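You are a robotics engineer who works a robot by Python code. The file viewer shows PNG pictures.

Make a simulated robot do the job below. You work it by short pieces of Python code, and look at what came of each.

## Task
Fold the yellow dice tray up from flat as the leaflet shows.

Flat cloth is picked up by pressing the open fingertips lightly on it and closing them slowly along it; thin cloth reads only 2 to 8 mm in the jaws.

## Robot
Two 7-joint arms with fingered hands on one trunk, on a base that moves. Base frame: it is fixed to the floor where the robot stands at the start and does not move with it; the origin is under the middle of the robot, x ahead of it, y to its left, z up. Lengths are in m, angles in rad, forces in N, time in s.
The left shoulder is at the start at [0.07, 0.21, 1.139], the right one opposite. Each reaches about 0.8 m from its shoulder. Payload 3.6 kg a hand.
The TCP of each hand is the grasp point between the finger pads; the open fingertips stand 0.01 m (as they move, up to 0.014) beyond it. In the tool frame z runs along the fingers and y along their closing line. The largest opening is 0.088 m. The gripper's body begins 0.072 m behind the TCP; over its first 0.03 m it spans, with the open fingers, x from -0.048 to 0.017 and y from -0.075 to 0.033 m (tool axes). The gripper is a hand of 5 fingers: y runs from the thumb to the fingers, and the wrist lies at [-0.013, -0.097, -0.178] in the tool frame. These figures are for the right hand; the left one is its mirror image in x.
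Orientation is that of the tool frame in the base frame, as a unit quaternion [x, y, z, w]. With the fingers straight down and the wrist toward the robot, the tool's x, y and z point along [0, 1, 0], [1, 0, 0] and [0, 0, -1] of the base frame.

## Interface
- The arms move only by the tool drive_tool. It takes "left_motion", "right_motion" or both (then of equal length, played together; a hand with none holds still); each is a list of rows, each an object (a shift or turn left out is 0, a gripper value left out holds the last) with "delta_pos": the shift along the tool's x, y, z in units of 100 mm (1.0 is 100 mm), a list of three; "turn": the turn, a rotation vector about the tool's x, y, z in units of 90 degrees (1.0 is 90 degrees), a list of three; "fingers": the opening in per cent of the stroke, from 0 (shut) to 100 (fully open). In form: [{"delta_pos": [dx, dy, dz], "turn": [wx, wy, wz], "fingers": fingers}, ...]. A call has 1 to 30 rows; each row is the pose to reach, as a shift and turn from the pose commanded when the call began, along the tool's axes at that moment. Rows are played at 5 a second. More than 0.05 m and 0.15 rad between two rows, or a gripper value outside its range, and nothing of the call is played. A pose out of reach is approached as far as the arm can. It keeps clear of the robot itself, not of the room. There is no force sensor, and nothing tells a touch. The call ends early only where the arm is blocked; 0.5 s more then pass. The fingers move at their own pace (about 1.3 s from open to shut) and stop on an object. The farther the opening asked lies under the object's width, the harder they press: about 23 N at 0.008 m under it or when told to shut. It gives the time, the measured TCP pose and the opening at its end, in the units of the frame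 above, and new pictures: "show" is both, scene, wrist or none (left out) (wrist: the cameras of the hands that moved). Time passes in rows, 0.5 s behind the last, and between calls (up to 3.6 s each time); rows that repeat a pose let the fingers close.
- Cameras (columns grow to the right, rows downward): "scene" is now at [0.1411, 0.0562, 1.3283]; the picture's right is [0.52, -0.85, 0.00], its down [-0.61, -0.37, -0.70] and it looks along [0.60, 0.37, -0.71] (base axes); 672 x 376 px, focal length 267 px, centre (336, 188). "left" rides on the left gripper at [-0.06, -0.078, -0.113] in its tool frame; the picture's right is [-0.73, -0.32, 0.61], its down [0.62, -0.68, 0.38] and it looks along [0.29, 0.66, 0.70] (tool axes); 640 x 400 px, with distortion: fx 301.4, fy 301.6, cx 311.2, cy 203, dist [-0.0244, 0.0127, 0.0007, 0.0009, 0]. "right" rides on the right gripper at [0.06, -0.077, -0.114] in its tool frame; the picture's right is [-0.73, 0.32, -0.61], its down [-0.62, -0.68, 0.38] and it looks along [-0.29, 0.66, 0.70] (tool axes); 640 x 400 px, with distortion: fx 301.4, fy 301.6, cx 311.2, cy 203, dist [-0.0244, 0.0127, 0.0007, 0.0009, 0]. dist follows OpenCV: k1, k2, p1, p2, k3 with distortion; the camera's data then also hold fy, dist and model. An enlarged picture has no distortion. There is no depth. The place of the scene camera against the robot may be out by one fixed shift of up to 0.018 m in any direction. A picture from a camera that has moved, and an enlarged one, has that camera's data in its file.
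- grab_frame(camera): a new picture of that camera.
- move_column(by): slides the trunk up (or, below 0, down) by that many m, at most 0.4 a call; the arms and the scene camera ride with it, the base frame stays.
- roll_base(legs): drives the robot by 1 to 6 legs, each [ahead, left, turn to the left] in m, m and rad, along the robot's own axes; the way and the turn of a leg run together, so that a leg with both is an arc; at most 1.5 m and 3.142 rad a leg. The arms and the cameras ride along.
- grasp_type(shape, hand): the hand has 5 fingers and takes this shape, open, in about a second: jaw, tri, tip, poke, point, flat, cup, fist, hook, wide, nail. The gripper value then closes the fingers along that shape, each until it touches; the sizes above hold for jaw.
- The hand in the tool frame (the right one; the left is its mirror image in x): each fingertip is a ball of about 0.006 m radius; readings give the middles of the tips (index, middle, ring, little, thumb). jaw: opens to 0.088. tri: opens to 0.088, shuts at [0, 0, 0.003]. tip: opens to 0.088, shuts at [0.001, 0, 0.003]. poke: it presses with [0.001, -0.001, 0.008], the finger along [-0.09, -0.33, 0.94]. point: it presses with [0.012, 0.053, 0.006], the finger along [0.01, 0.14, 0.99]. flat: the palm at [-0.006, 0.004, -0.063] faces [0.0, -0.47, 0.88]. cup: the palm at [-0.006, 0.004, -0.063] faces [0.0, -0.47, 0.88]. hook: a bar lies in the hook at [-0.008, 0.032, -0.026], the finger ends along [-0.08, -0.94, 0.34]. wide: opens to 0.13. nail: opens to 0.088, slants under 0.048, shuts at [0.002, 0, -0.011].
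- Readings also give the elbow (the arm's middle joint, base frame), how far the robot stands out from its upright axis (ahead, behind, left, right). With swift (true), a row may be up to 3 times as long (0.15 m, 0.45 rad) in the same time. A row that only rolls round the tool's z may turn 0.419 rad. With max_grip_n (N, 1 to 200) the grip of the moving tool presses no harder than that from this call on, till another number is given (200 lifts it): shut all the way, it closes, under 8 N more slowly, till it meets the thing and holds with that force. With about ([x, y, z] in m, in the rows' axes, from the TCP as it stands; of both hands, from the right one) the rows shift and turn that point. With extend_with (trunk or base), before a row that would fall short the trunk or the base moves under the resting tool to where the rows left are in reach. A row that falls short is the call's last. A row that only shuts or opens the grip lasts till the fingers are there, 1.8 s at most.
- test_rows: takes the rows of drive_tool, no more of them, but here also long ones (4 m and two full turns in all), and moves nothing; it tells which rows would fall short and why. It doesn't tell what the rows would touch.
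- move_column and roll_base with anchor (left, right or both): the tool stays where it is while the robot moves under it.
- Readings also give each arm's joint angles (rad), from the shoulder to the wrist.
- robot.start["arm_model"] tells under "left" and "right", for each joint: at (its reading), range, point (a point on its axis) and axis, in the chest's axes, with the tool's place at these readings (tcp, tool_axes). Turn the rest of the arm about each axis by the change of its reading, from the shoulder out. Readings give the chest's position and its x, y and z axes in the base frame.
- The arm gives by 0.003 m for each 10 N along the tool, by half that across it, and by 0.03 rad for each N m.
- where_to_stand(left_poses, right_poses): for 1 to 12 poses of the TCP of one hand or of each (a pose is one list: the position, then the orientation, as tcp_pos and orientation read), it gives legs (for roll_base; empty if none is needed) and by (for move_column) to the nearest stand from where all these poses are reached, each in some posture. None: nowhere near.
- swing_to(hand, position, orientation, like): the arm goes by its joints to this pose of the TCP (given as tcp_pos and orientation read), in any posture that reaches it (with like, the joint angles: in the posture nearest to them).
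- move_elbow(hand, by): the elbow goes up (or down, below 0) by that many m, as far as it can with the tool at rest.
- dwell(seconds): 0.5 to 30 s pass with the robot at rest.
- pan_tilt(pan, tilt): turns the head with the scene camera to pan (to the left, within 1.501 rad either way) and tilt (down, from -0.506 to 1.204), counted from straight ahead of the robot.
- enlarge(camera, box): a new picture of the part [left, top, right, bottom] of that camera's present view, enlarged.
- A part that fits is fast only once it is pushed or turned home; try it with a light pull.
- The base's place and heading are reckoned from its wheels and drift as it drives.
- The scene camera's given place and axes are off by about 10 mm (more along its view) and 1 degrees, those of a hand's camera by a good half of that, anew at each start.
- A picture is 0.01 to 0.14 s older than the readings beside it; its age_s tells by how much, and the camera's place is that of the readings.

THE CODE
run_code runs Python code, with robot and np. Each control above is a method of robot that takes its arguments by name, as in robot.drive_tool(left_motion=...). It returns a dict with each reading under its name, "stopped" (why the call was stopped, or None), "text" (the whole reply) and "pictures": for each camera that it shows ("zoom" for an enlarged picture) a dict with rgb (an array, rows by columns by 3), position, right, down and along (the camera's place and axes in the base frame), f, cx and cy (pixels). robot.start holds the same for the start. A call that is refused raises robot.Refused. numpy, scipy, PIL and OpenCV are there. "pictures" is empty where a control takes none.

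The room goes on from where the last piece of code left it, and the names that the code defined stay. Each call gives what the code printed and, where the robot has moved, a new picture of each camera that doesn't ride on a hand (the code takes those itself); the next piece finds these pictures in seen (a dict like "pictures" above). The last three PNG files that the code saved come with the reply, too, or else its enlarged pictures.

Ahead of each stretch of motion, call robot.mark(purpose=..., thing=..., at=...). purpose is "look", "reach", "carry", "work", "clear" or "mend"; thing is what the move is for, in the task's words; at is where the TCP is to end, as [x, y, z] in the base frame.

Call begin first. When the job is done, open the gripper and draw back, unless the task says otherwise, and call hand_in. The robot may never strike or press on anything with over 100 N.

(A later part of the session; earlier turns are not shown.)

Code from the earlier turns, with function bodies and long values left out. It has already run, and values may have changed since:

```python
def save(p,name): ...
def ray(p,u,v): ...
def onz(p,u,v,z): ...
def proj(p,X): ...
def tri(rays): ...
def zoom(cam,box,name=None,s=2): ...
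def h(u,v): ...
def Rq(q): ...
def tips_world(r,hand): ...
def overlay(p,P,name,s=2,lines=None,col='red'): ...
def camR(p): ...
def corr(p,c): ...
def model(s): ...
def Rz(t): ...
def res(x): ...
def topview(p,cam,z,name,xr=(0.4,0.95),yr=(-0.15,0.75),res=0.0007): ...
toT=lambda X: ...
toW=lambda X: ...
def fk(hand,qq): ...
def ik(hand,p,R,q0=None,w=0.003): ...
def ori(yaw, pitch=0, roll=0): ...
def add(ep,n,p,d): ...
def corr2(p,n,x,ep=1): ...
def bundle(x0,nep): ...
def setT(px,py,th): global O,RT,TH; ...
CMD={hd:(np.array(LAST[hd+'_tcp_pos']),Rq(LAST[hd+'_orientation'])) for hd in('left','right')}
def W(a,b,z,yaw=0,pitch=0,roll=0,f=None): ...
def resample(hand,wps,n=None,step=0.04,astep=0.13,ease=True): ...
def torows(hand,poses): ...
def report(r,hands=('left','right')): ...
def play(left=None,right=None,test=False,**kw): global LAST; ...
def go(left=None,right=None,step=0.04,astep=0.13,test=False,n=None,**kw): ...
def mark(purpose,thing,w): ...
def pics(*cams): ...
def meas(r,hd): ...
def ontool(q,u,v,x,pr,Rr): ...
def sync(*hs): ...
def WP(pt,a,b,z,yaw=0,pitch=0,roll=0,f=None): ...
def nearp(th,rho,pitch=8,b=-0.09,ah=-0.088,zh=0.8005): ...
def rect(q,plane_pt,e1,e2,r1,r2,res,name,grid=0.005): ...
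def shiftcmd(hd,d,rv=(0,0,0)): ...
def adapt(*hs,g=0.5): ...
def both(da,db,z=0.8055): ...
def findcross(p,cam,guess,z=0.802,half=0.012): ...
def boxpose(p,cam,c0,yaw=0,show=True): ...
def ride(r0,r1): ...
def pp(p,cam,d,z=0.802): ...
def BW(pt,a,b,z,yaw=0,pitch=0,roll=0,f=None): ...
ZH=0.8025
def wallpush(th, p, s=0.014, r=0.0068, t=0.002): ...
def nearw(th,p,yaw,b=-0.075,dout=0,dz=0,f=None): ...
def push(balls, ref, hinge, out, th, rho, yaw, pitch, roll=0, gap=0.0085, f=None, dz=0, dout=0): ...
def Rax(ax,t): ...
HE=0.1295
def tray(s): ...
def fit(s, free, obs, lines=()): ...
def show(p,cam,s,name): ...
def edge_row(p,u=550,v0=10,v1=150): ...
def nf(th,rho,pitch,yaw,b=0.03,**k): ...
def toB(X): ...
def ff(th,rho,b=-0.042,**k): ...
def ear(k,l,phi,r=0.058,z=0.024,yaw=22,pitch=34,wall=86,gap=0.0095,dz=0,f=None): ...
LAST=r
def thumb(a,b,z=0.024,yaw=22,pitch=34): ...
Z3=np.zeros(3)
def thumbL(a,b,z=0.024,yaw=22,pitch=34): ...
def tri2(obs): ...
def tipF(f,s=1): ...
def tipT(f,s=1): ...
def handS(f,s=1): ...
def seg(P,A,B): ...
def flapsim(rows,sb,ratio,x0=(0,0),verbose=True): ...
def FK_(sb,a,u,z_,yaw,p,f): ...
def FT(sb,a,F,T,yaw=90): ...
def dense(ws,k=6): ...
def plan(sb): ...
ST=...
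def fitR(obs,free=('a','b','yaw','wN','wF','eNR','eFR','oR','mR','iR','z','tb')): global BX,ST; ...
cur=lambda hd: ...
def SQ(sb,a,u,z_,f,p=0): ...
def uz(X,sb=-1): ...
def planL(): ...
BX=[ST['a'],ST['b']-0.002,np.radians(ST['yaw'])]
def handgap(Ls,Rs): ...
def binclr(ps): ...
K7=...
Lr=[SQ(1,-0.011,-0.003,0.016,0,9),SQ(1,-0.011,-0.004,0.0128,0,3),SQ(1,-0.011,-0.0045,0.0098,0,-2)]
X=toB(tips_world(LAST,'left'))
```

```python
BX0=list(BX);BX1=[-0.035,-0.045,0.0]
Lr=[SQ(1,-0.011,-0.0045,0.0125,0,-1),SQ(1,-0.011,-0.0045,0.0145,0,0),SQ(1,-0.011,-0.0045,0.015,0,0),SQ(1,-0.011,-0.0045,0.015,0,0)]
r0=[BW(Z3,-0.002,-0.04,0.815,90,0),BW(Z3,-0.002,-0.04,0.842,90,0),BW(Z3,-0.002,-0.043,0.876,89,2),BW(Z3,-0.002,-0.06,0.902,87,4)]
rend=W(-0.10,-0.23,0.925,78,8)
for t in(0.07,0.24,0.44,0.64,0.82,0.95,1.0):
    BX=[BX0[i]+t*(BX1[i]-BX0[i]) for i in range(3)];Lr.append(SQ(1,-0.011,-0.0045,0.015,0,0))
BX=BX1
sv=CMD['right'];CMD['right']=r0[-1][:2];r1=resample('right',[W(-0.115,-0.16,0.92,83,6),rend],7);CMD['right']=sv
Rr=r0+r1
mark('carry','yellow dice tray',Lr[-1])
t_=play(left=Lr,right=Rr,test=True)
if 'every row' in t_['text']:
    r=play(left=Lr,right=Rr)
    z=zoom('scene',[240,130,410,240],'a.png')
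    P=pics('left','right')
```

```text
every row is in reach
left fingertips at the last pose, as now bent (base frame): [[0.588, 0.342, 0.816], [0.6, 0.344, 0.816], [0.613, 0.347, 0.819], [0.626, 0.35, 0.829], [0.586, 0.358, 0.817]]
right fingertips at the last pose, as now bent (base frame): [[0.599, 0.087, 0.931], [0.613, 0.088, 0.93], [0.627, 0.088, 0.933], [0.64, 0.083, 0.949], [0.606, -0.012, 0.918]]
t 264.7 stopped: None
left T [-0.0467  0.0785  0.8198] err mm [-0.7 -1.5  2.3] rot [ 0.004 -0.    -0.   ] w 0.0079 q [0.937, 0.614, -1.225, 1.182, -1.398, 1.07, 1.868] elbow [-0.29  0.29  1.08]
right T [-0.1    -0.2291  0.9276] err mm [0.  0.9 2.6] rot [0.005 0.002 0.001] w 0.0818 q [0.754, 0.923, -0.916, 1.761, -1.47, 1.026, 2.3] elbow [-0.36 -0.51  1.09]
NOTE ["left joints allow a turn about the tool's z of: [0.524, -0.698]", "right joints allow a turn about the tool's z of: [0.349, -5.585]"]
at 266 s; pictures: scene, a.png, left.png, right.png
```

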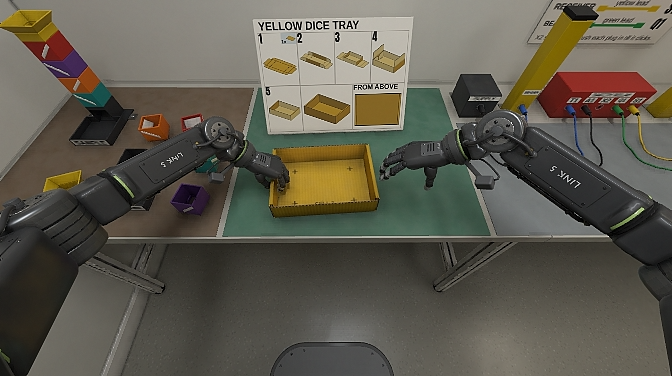

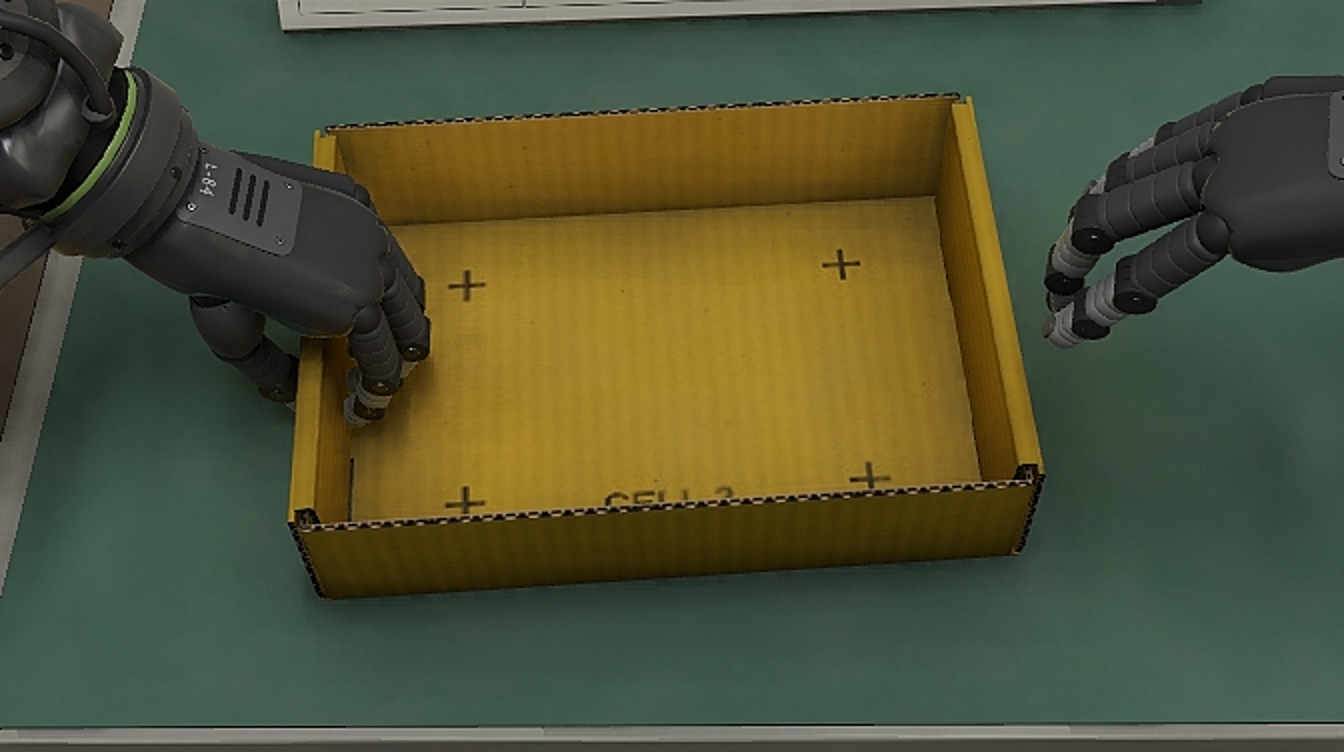

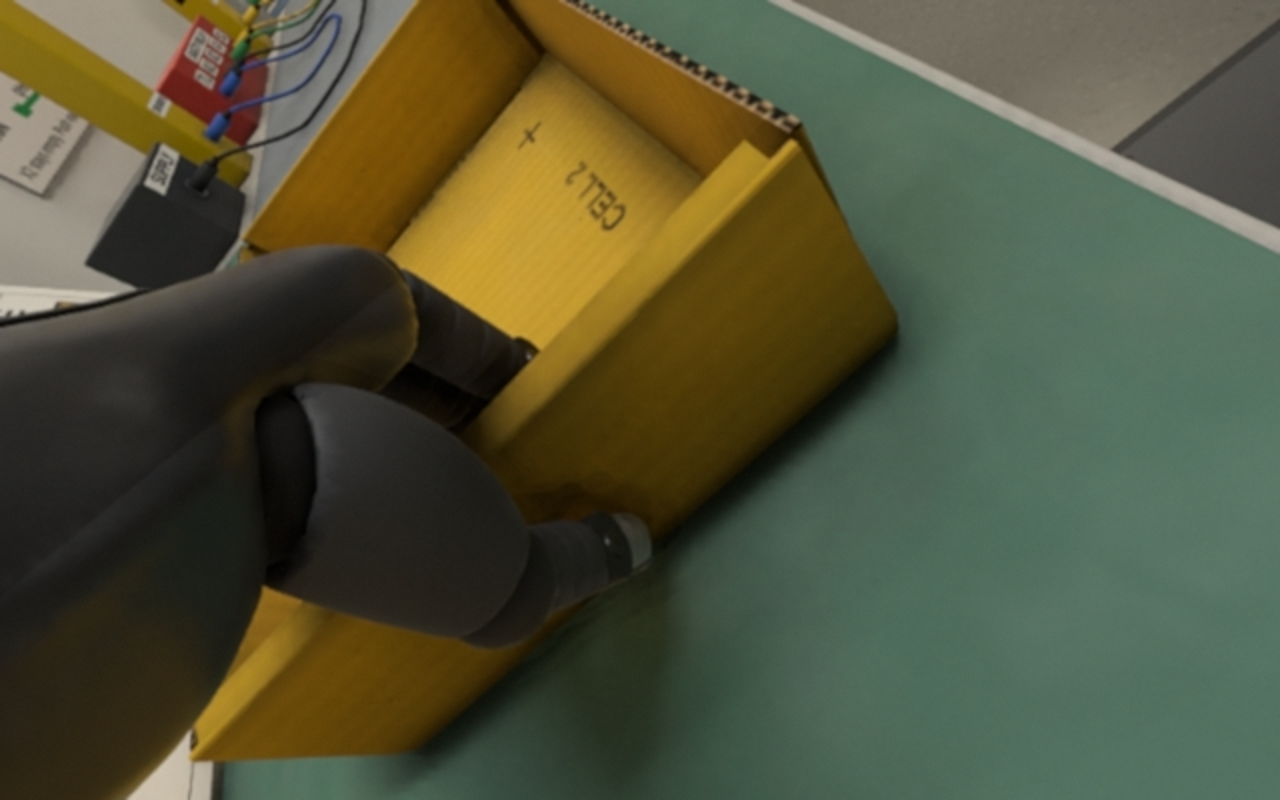

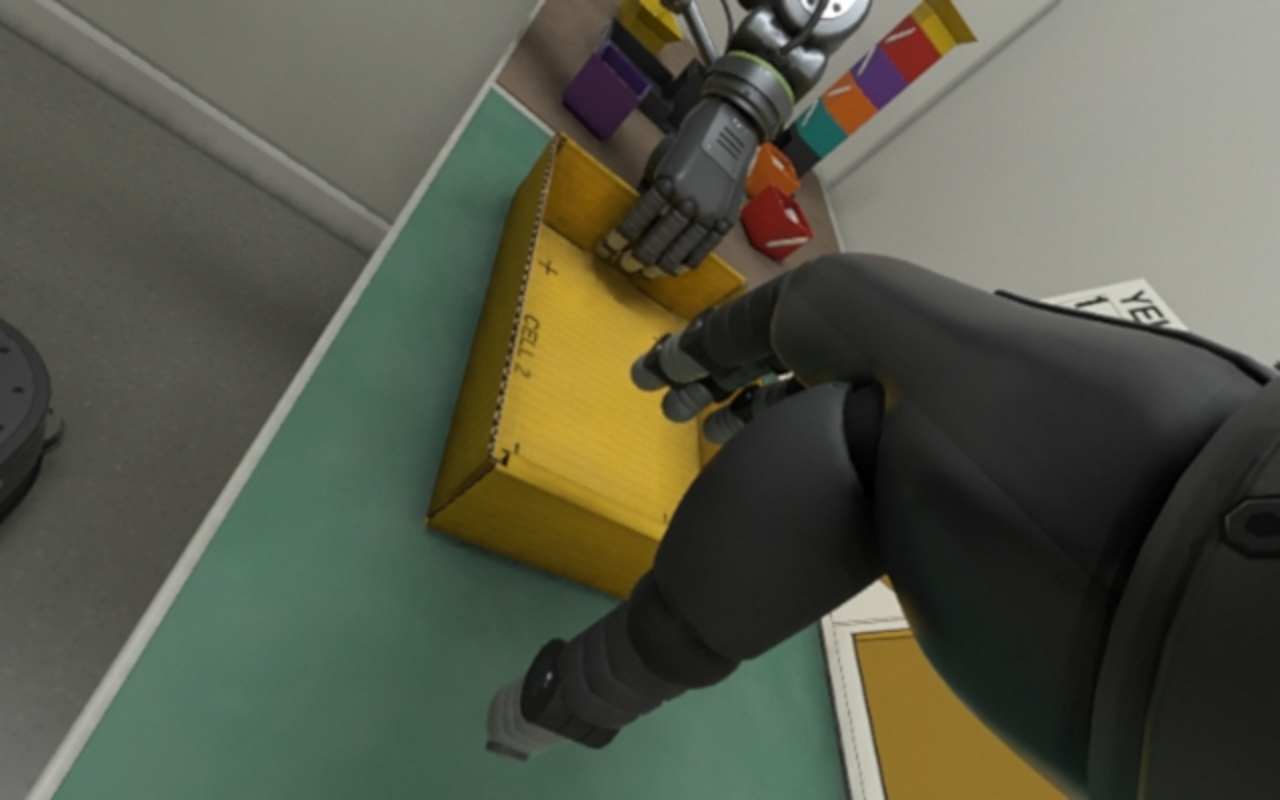

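```python
ST.update(a=-0.03,b=-0.045,yaw=3,oL=90,mL=88,iL=92,eNL=90,eFL=90,mR=90,iR=90)
fitR([(z,'scene',{'cNL':(465,501),'cNR':(869,477),'cFL':(466,285),'cFR':(841,264),'wNR':(1032,483),'wNL':(303,528),'wFL':(328,129),'wFR':(957,96)}),(P['right'],'right',{'cNL':(548,267),'bNR':(428,521),'wNL':(560,134)}),(P['left'],'left',{'cNR':(530,135),'bNL':(897,328),'oNL':(795,141)})],free=('a','b','yaw','wN','wF','z','tb'))
u0=uz(CMD['left'][0],1);um=uz(meas(LAST,'left')[0],1);print(u0,um)
X1,e=tri2([(z,'scene',(316,510)),(P['left'],'left',(746,141))]);print('inner top',uz(X1,1),e)
X1,e=tri2([(z,'scene',(290,522)),(P['left'],'left',(798,144))]);print('outer top',uz(X1,1),e)
R_=CMD['left'][1];p_=CMD['left'][0]
Lr=[(p_-[0,0,0.0015],R_,4),(p_-[0,0,0.0015],R_,18),SQ(1,u0[0],u0[1],0.018,32),SQ(1,u0[0],u0[1],0.035,46),SQ(1,-0.011,0.001,0.056,60),SQ(1,-0.009,0.010,0.075,75),SQ(1,-0.007,0.028,0.082,90),SQ(1,-0.006,0.041,0.079,100),SQ(1,-0.006,0.045,0.073,100)]
print(binclr(Lr))
t_=play(left=Lr,test=True)
```

```text
{'a': -0.026, 'b': -0.0477, 'yaw': 4.1, 'wN': 87.1, 'wF': 87.0, 'z': 0.8008, 'tb': 0.0} rms mm 0.99 max 2.7
[-0.0109 -0.0007  0.015 ] [-0.0117 -0.0021  0.0173]
inner top [-0.0845 -0.0095  0.0567] [np.float64(0.5), np.float64(0.5)]
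outer top [-0.0884 -0.0007  0.0561] [np.float64(0.7), np.float64(0.7)]
[86, 86, 89, 101, 115, 105, 83, 65, 60]
every row is in reach
left fingertips at the last pose, as now bent (base frame): [[0.579, 0.386, 0.874], [0.591, 0.39, 0.873], [0.605, 0.395, 0.878], [0.617, 0.4, 0.886], [0.577, 0.402, 0.875]]
at 268 s; pictures: scene
```

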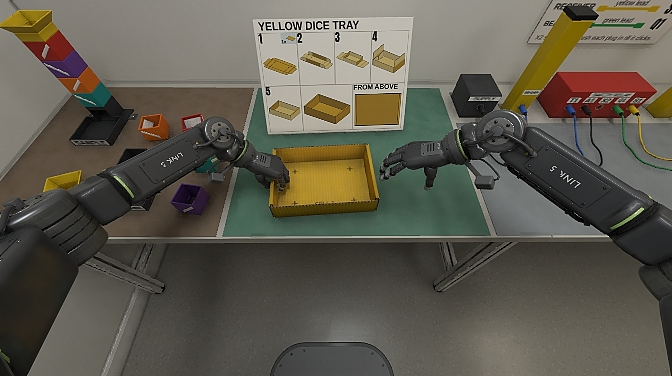

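```python
mark('reach','top of the left end wall of the yellow dice tray',Lr[-1])
r=play(left=Lr)
z=zoom('scene',[250,135,330,225],'a.png')
z2=zoom('right',[250,50,390,170],'b.png')
P=pics('left')
X=toB(tips_world(LAST,'left'));print(np.c_[X[:,0],X[:,1]-HE,X[:,2]-ZH].round(4))
```

```text
t 270.6 stopped: None
left T [-0.0456  0.1251  0.878 ] err mm [-1.2 -0.8  2.5] rot [ 0.004 -0.     0.001] w 0.0873 q [0.99, 0.775, -1.183, 1.326, -1.361, 1.129, 1.962] elbow [-0.31  0.34  1.11]
right T [-0.1004 -0.2294  0.9268] err mm [-0.4  0.6  1.8] rot [0.005 0.002 0.001] w 0.0818 q [0.754, 0.923, -0.916, 1.763, -1.471, 1.026, 2.302] elbow [-0.36 -0.51  1.09]
NOTE ["left joints allow a turn about the tool's z of: [0.698, -0.698]"]
[[-0.012  -0.0051  0.0727]
 [ 0.0031 -0.0051  0.0732]
 [ 0.0153 -0.007   0.0741]
 [ 0.029  -0.004   0.0909]
 [-0.0073  0.0941  0.075 ]]
at 271 s; pictures: scene, a.png, b.png, left.png
```

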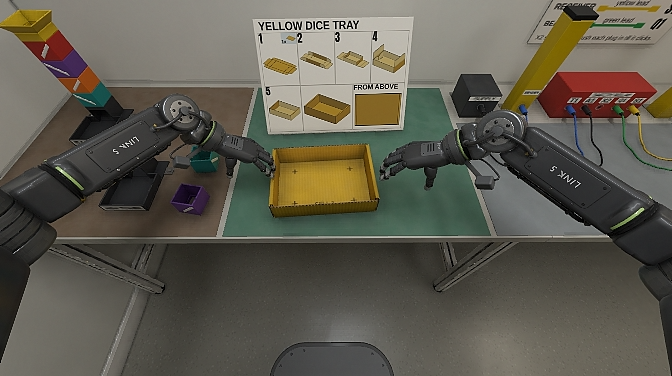

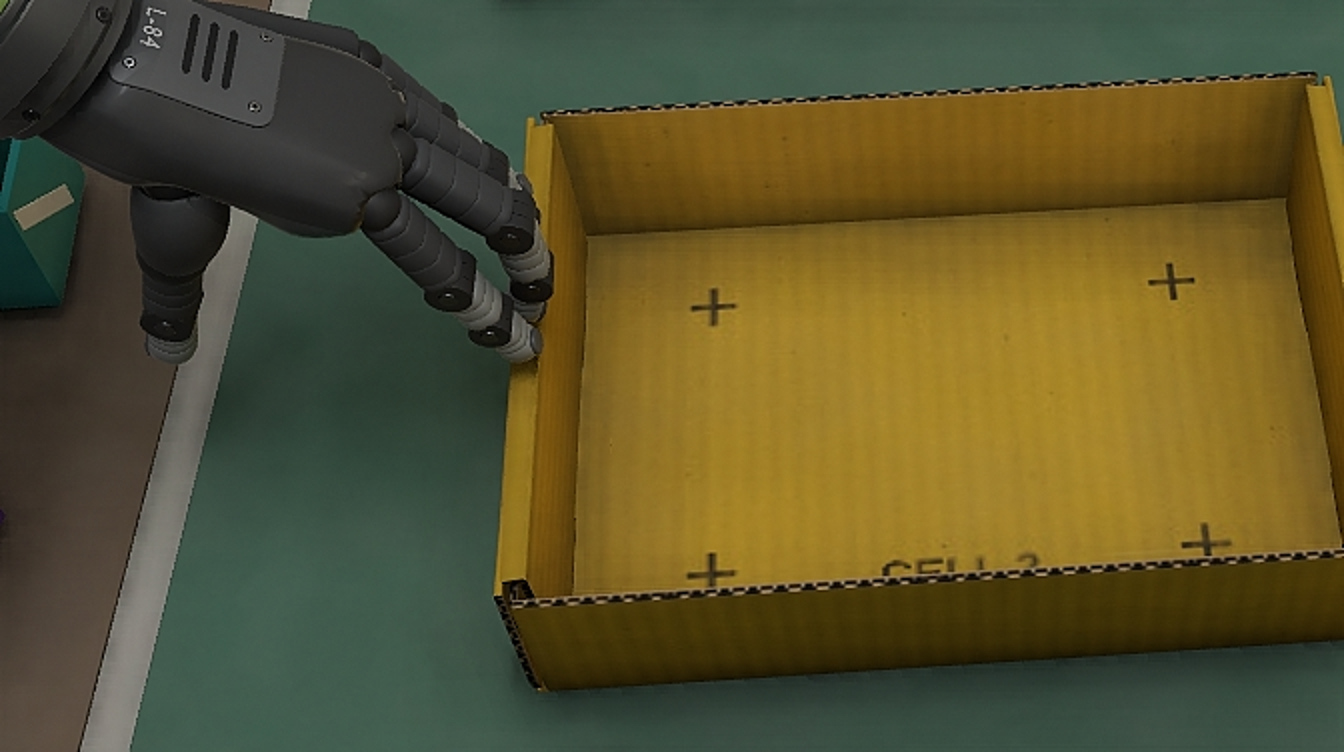

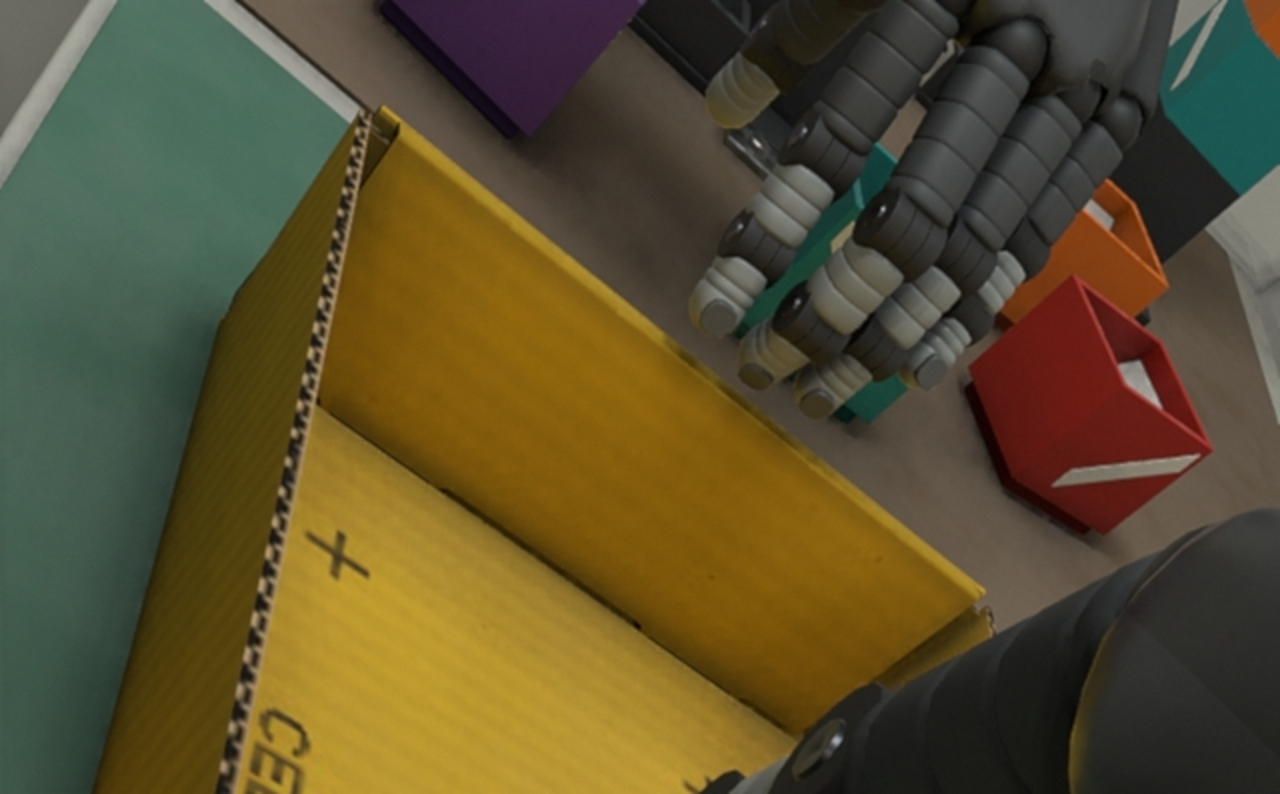

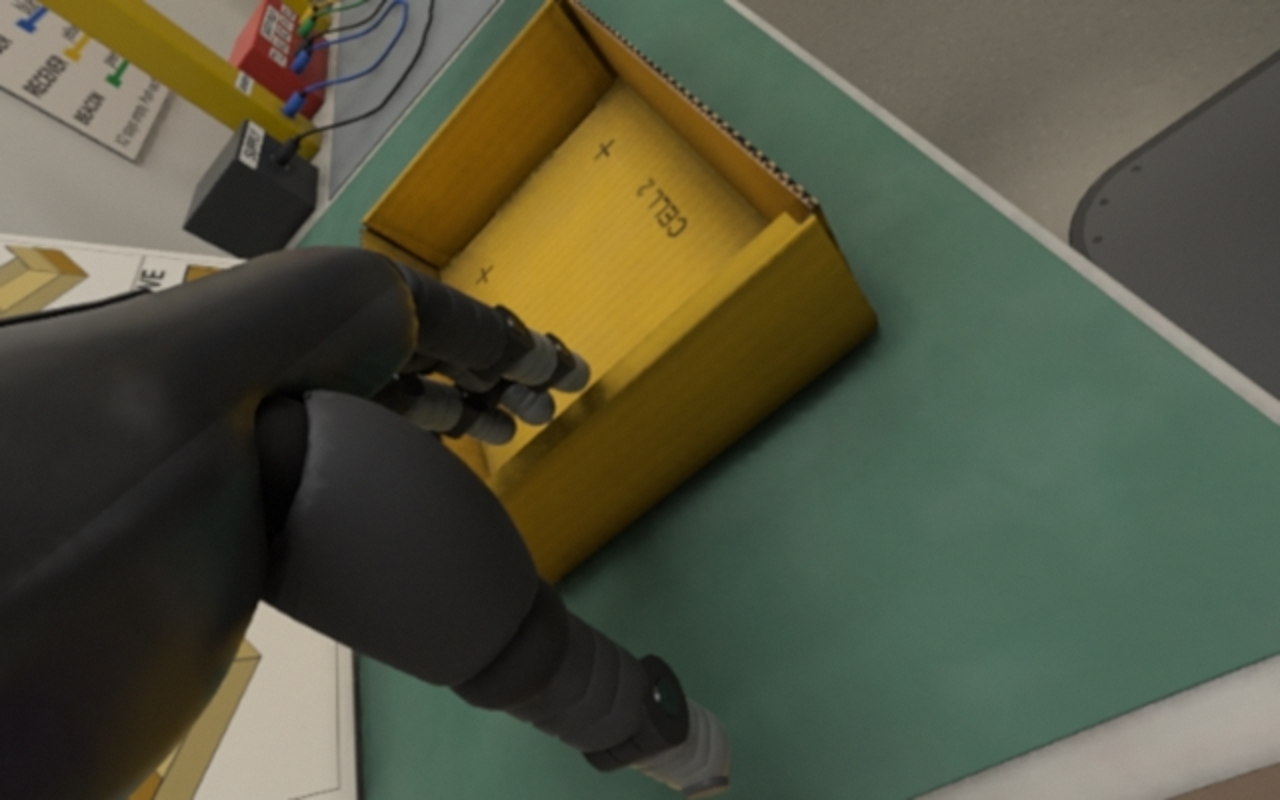

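```python
Xa,e=tri2([(z,'scene',(527,580)),(P['left'],'left',(785,213))]);print('inner top',uz(Xa,1),e)
Xb,e=tri2([(z,'scene',(495,596)),(P['left'],'left',(817,217))]);print('outer top',uz(Xb,1),e)
Xc,e=tri2([(z,'scene',(554,125)),(z2,'right',(981,595))]);print('inner top far',uz(Xc,1),e)
Xd,e=tri2([(z,'scene',(520,343)),(P['left'],'left',(571,371))]);print('index tip',uz(Xd,1),e)
zb0=zoom('right',[280,95,350,165],'c.png')
du=(uz(Xa,1)[1]+0.0025)-uz(Xd,1)[1];print(du)
```

```text
inner top [-0.084  -0.0088  0.0573] [np.float64(0.2), np.float64(0.2)]
outer top [-0.0885 -0.0001  0.057 ] [np.float64(0.4), np.float64(0.4)]
inner top far [ 0.0822 -0.0091  0.0587] [np.float64(0.1), np.float64(0.1)]
index tip [-0.0117 -0.0055  0.0701] [np.float64(0.2), np.float64(0.2)]
-0.0008000000000000004
at 273 s; pictures: c.png
```

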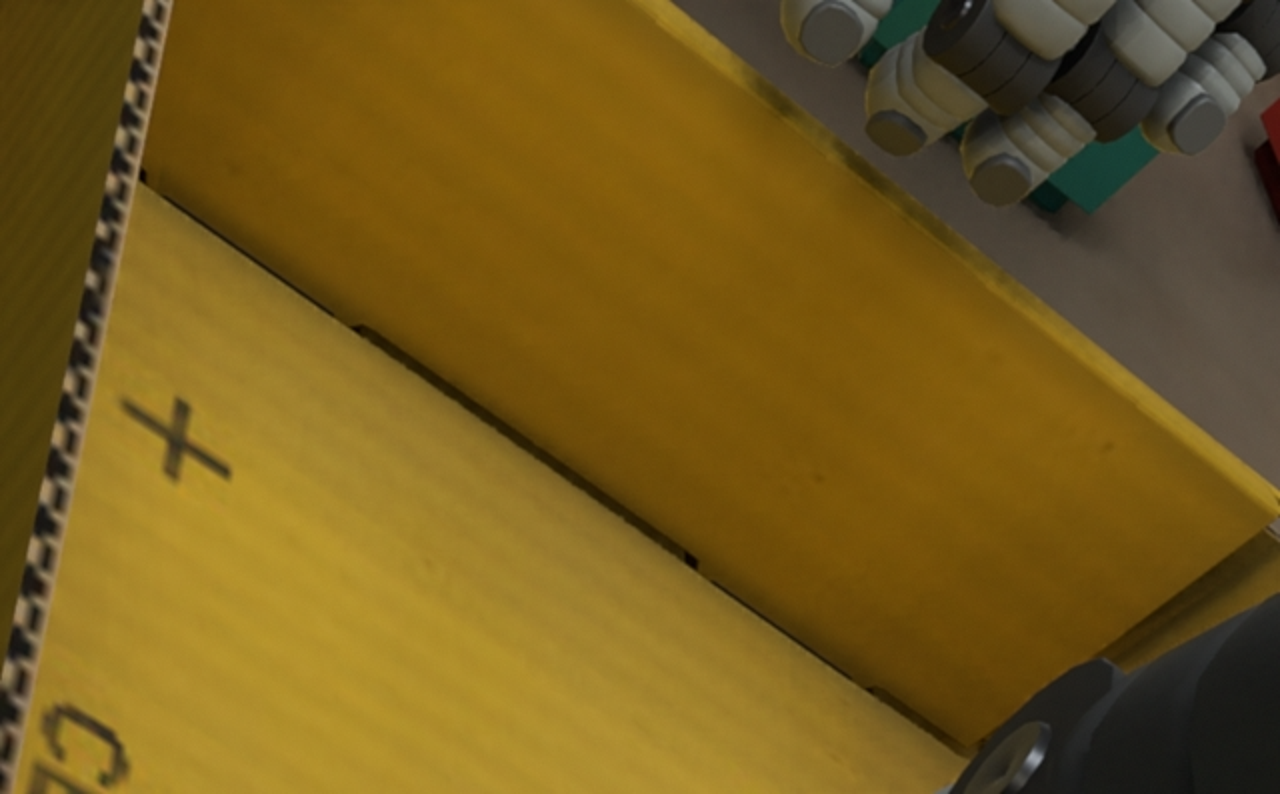

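```python
Lr=[SQ(1,-0.006,0.0447,zz_,100) for zz_ in(0.069,0.065,0.0615,0.0585)]
mark('work','top of the left end wall of the yellow dice tray',Lr[-1])
r=play(left=Lr)
z=zoom('scene',[250,135,400,225],'a.png')
zb1=zoom('right',[280,95,350,165],'b.png')
zb2=zoom('left',[190,10,330,150],'c.png')
```

```text
t 274.9 stopped: None
left T [-0.0436  0.1254  0.8683] err mm [ 0.7 -0.3  7.3] rot [-0.019 -0.009 -0.001] w 0.0871 q [0.967, 0.759, -1.173, 1.286, -1.344, 1.114, 1.911] elbow [-0.31  0.33  1.1 ]
right T [-0.1006 -0.2298  0.9276] err mm [-0.6  0.2  2.6] rot [ 0.005 -0.     0.001] w 0.0818 q [0.756, 0.92, -0.916, 1.756, -1.47, 1.026, 2.299] elbow [-0.36 -0.51  1.09]
NOTE ["left joints allow a turn about the tool's z of: [0.698, -0.698]"]
at 276 s; pictures: scene, a.png, b.png, c.png
```

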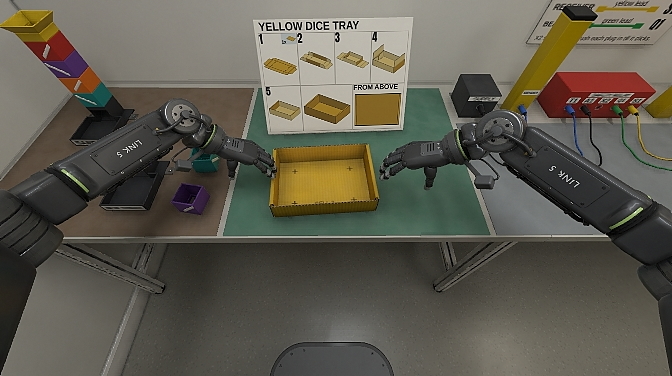

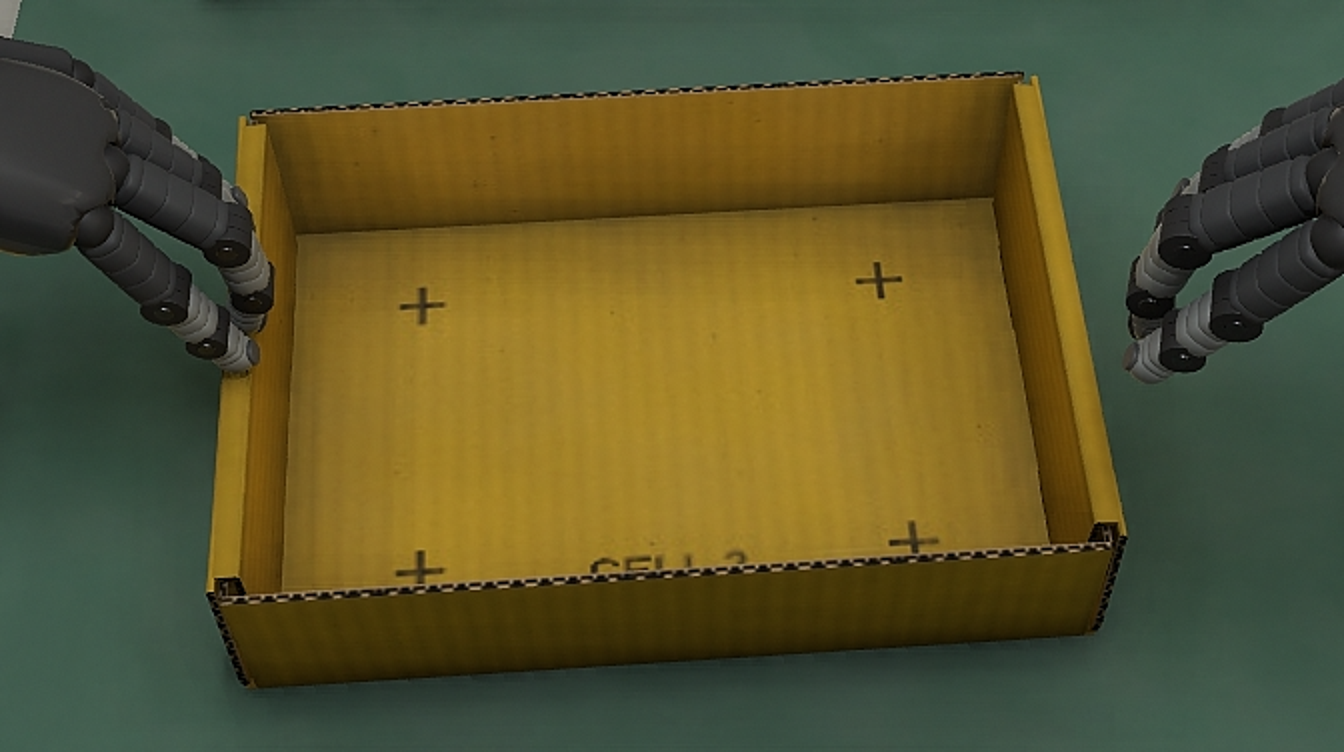

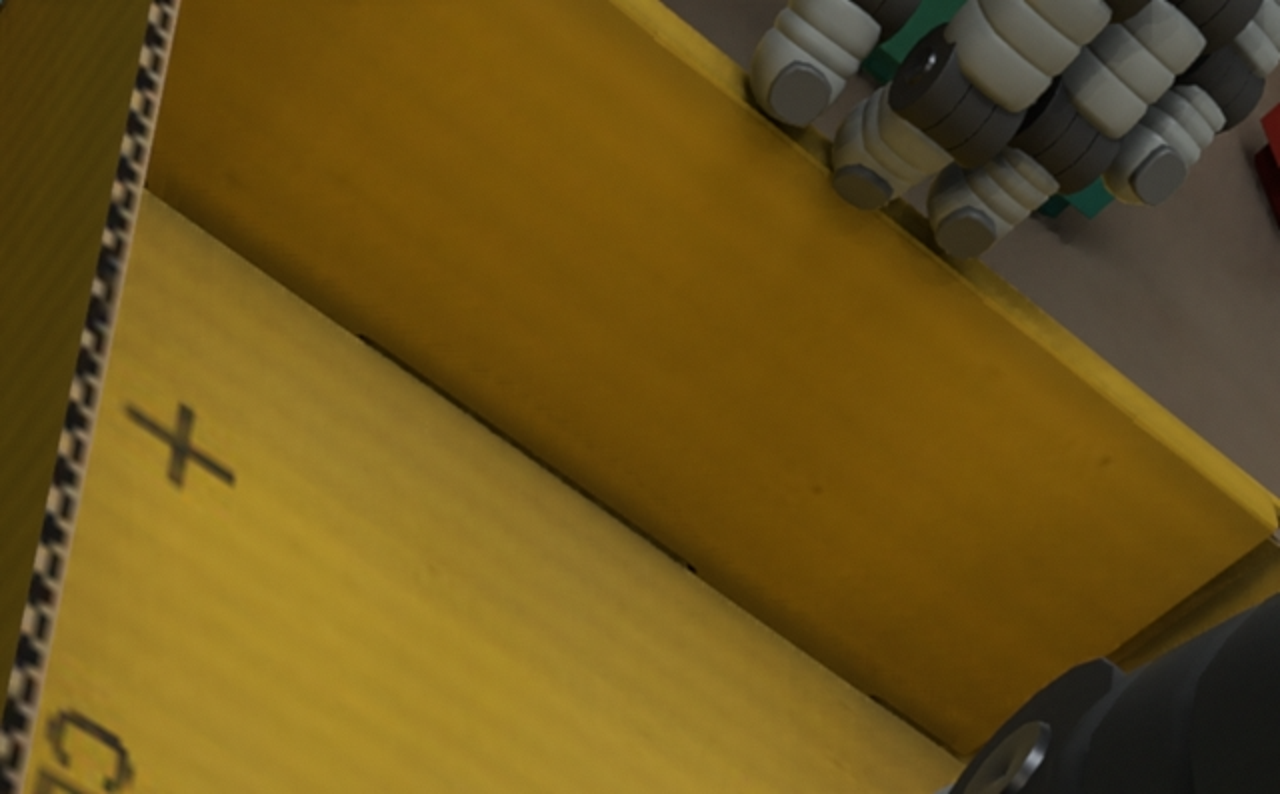

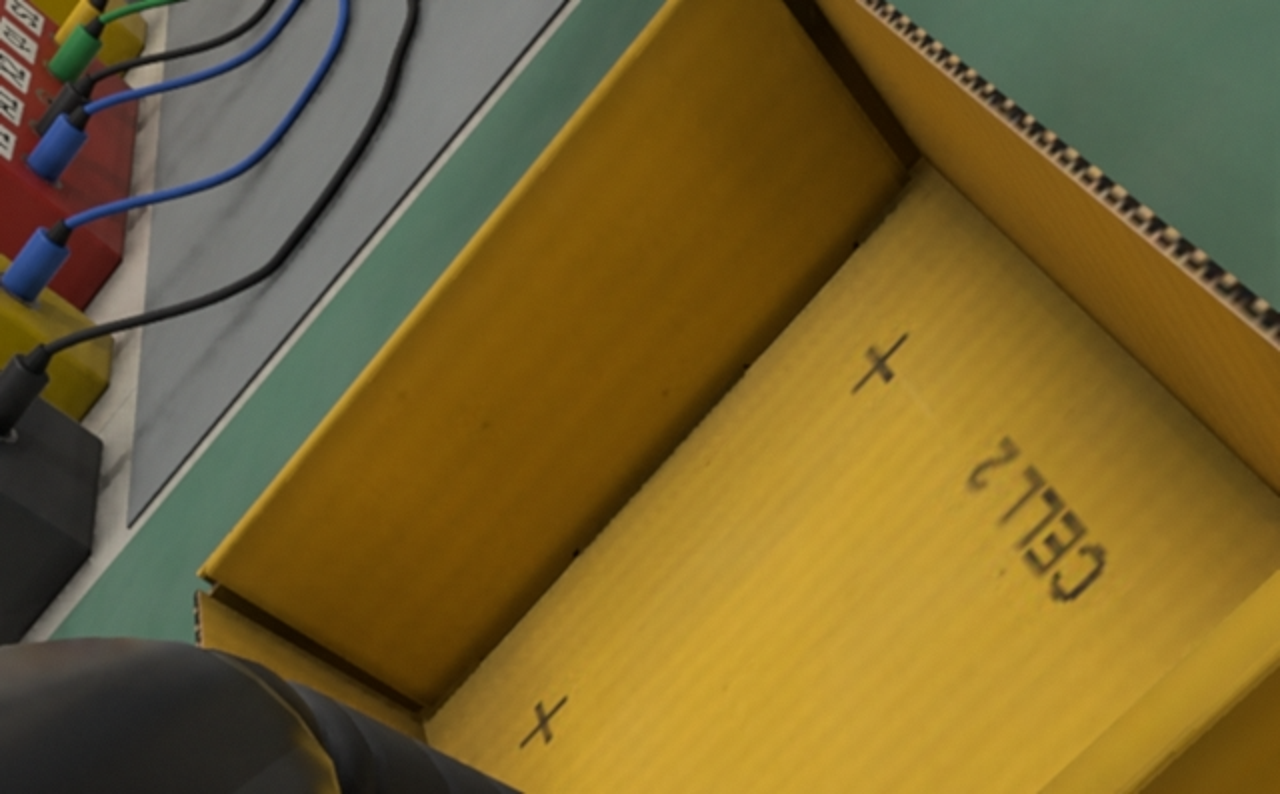

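```python
lw=[SQ(1,-0.006,0.0447,0.085,100),W(-0.08,0.135,0.935,-80,5),W(-0.17,0.16,0.97,-70,10)]
rw=[W(-0.18,-0.28,0.97,70,10)]
mark('clear','yellow dice tray',lw[-1])
t_=go(left=lw,right=rw,test=True)
if 'every row' in t_['text']:
    r=go(left=lw,right=rw)
    z=zoom('scene',[250,135,400,225],'a.png')
    P=pics('left','right')
```

```text
every row is in reach
left fingertips at the last pose, as now bent (base frame): [[0.472, 0.357, 0.977], [0.485, 0.363, 0.976], [0.496, 0.371, 0.979], [0.504, 0.383, 0.995], [0.423, 0.442, 0.961]]
right fingertips at the last pose, as now bent (base frame): [[0.54, 0.021, 0.978], [0.554, 0.019, 0.976], [0.567, 0.018, 0.98], [0.58, 0.01, 0.995], [0.533, -0.078, 0.961]]
t 278.5 stopped: None
left T [-0.1683  0.1596  0.9701] err mm [ 1.7 -0.4  0.1] rot [ 0.003 -0.004 -0.003] w 0.088 q [0.798, 1.391, -1.059, 2.073, -1.218, 0.766, 2.288] elbow [-0.45  0.44  1.18]
right T [-0.1823 -0.2794  0.9695] err mm [-2.3  0.6 -0.5] rot [-0.004  0.002  0.   ] w 0.0818 q [0.562, 1.349, -0.808, 2.149, -1.353, 0.789, 2.421] elbow [-0.45 -0.57  1.16]
NOTE ["left joints allow a turn about the tool's z of: [5.585, -0.349]", "right joints allow a turn about the tool's z of: [0.349, -4.538]"]
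at 279 s; pictures: scene, a.png, left.png, right.png
```

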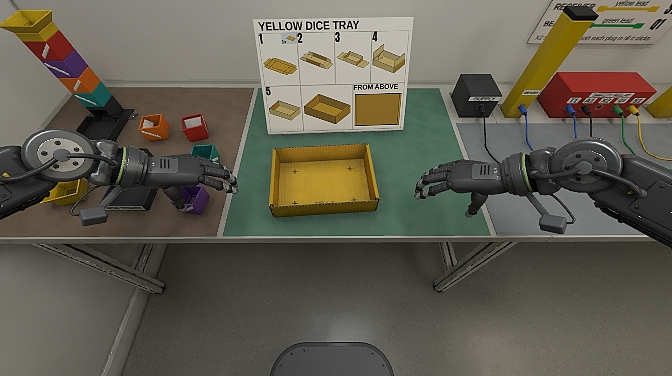

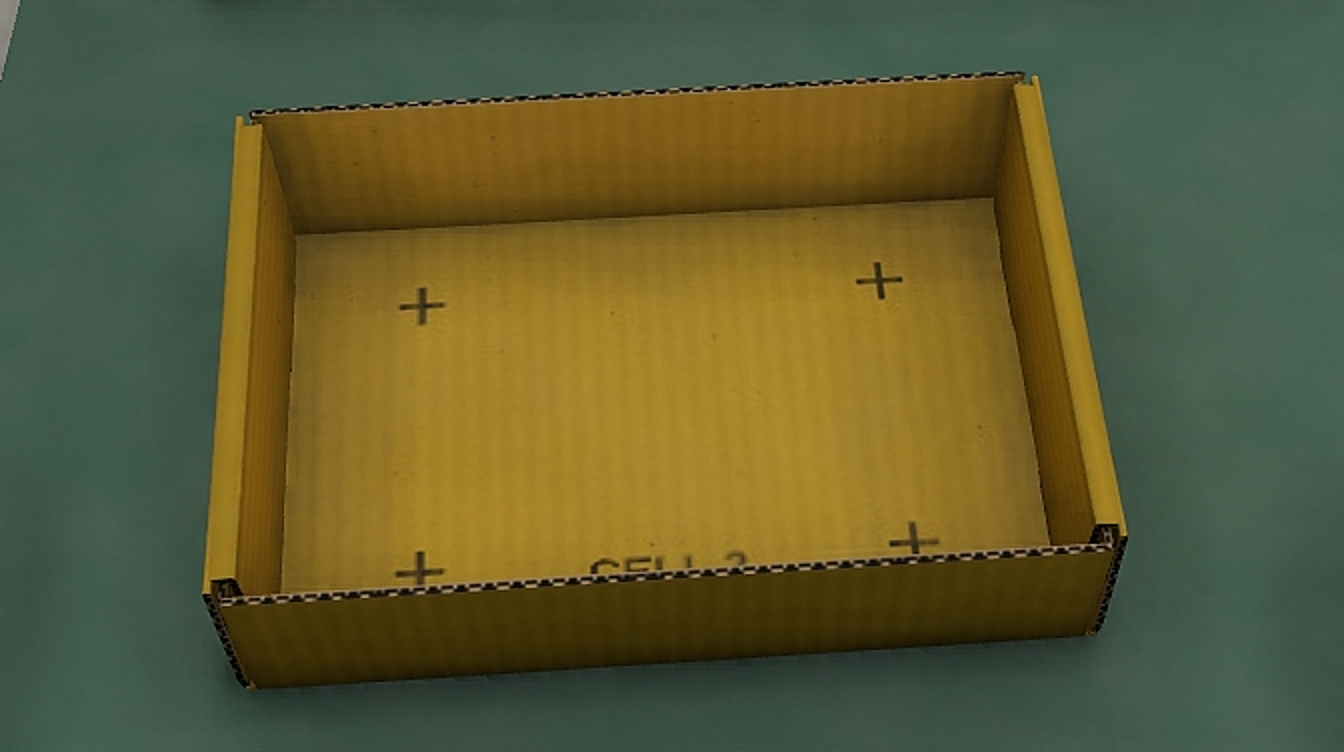

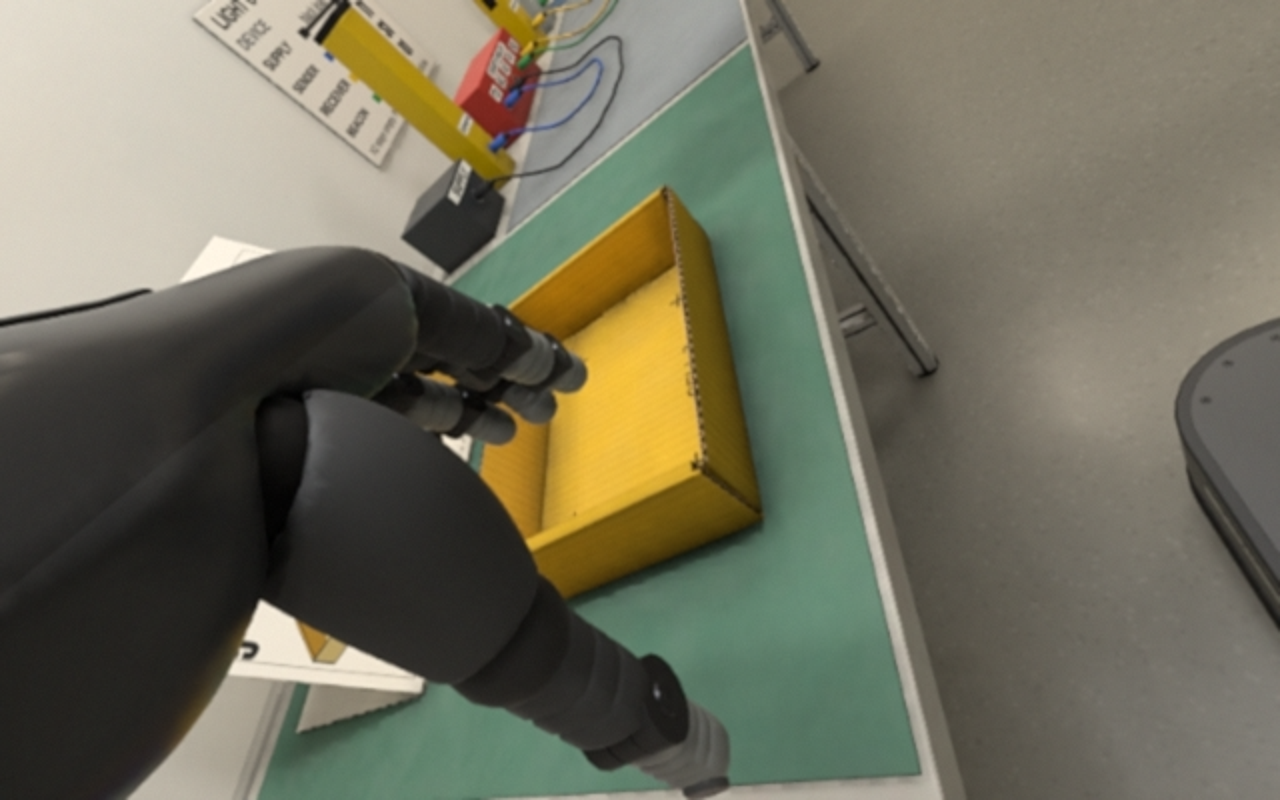

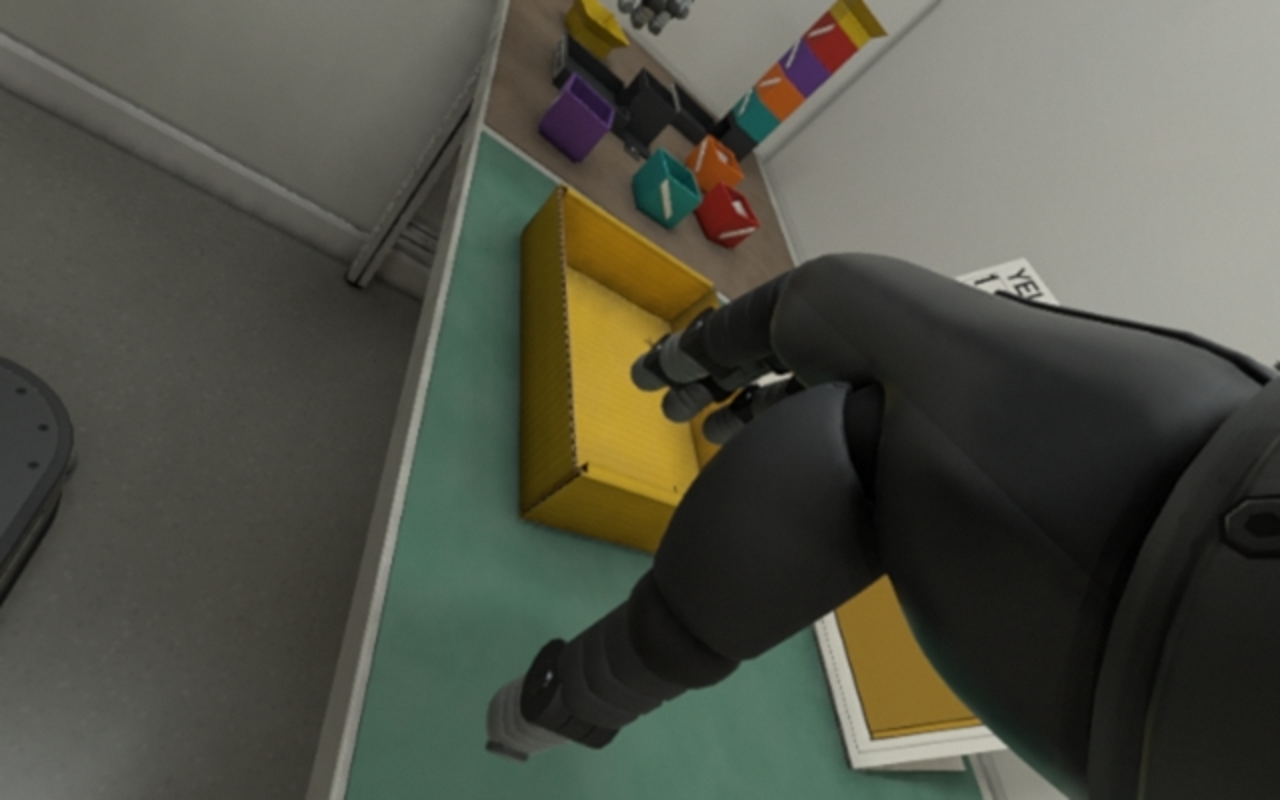

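```python
za=zoom('right',[272,110,352,170],'a.png')
zb=zoom('left',[268,118,348,178],'b.png')
zc=zoom('scene',[250,14,416,138],'c.png')
```

```text
at 282 s; pictures: a.png, b.png, c.png
```

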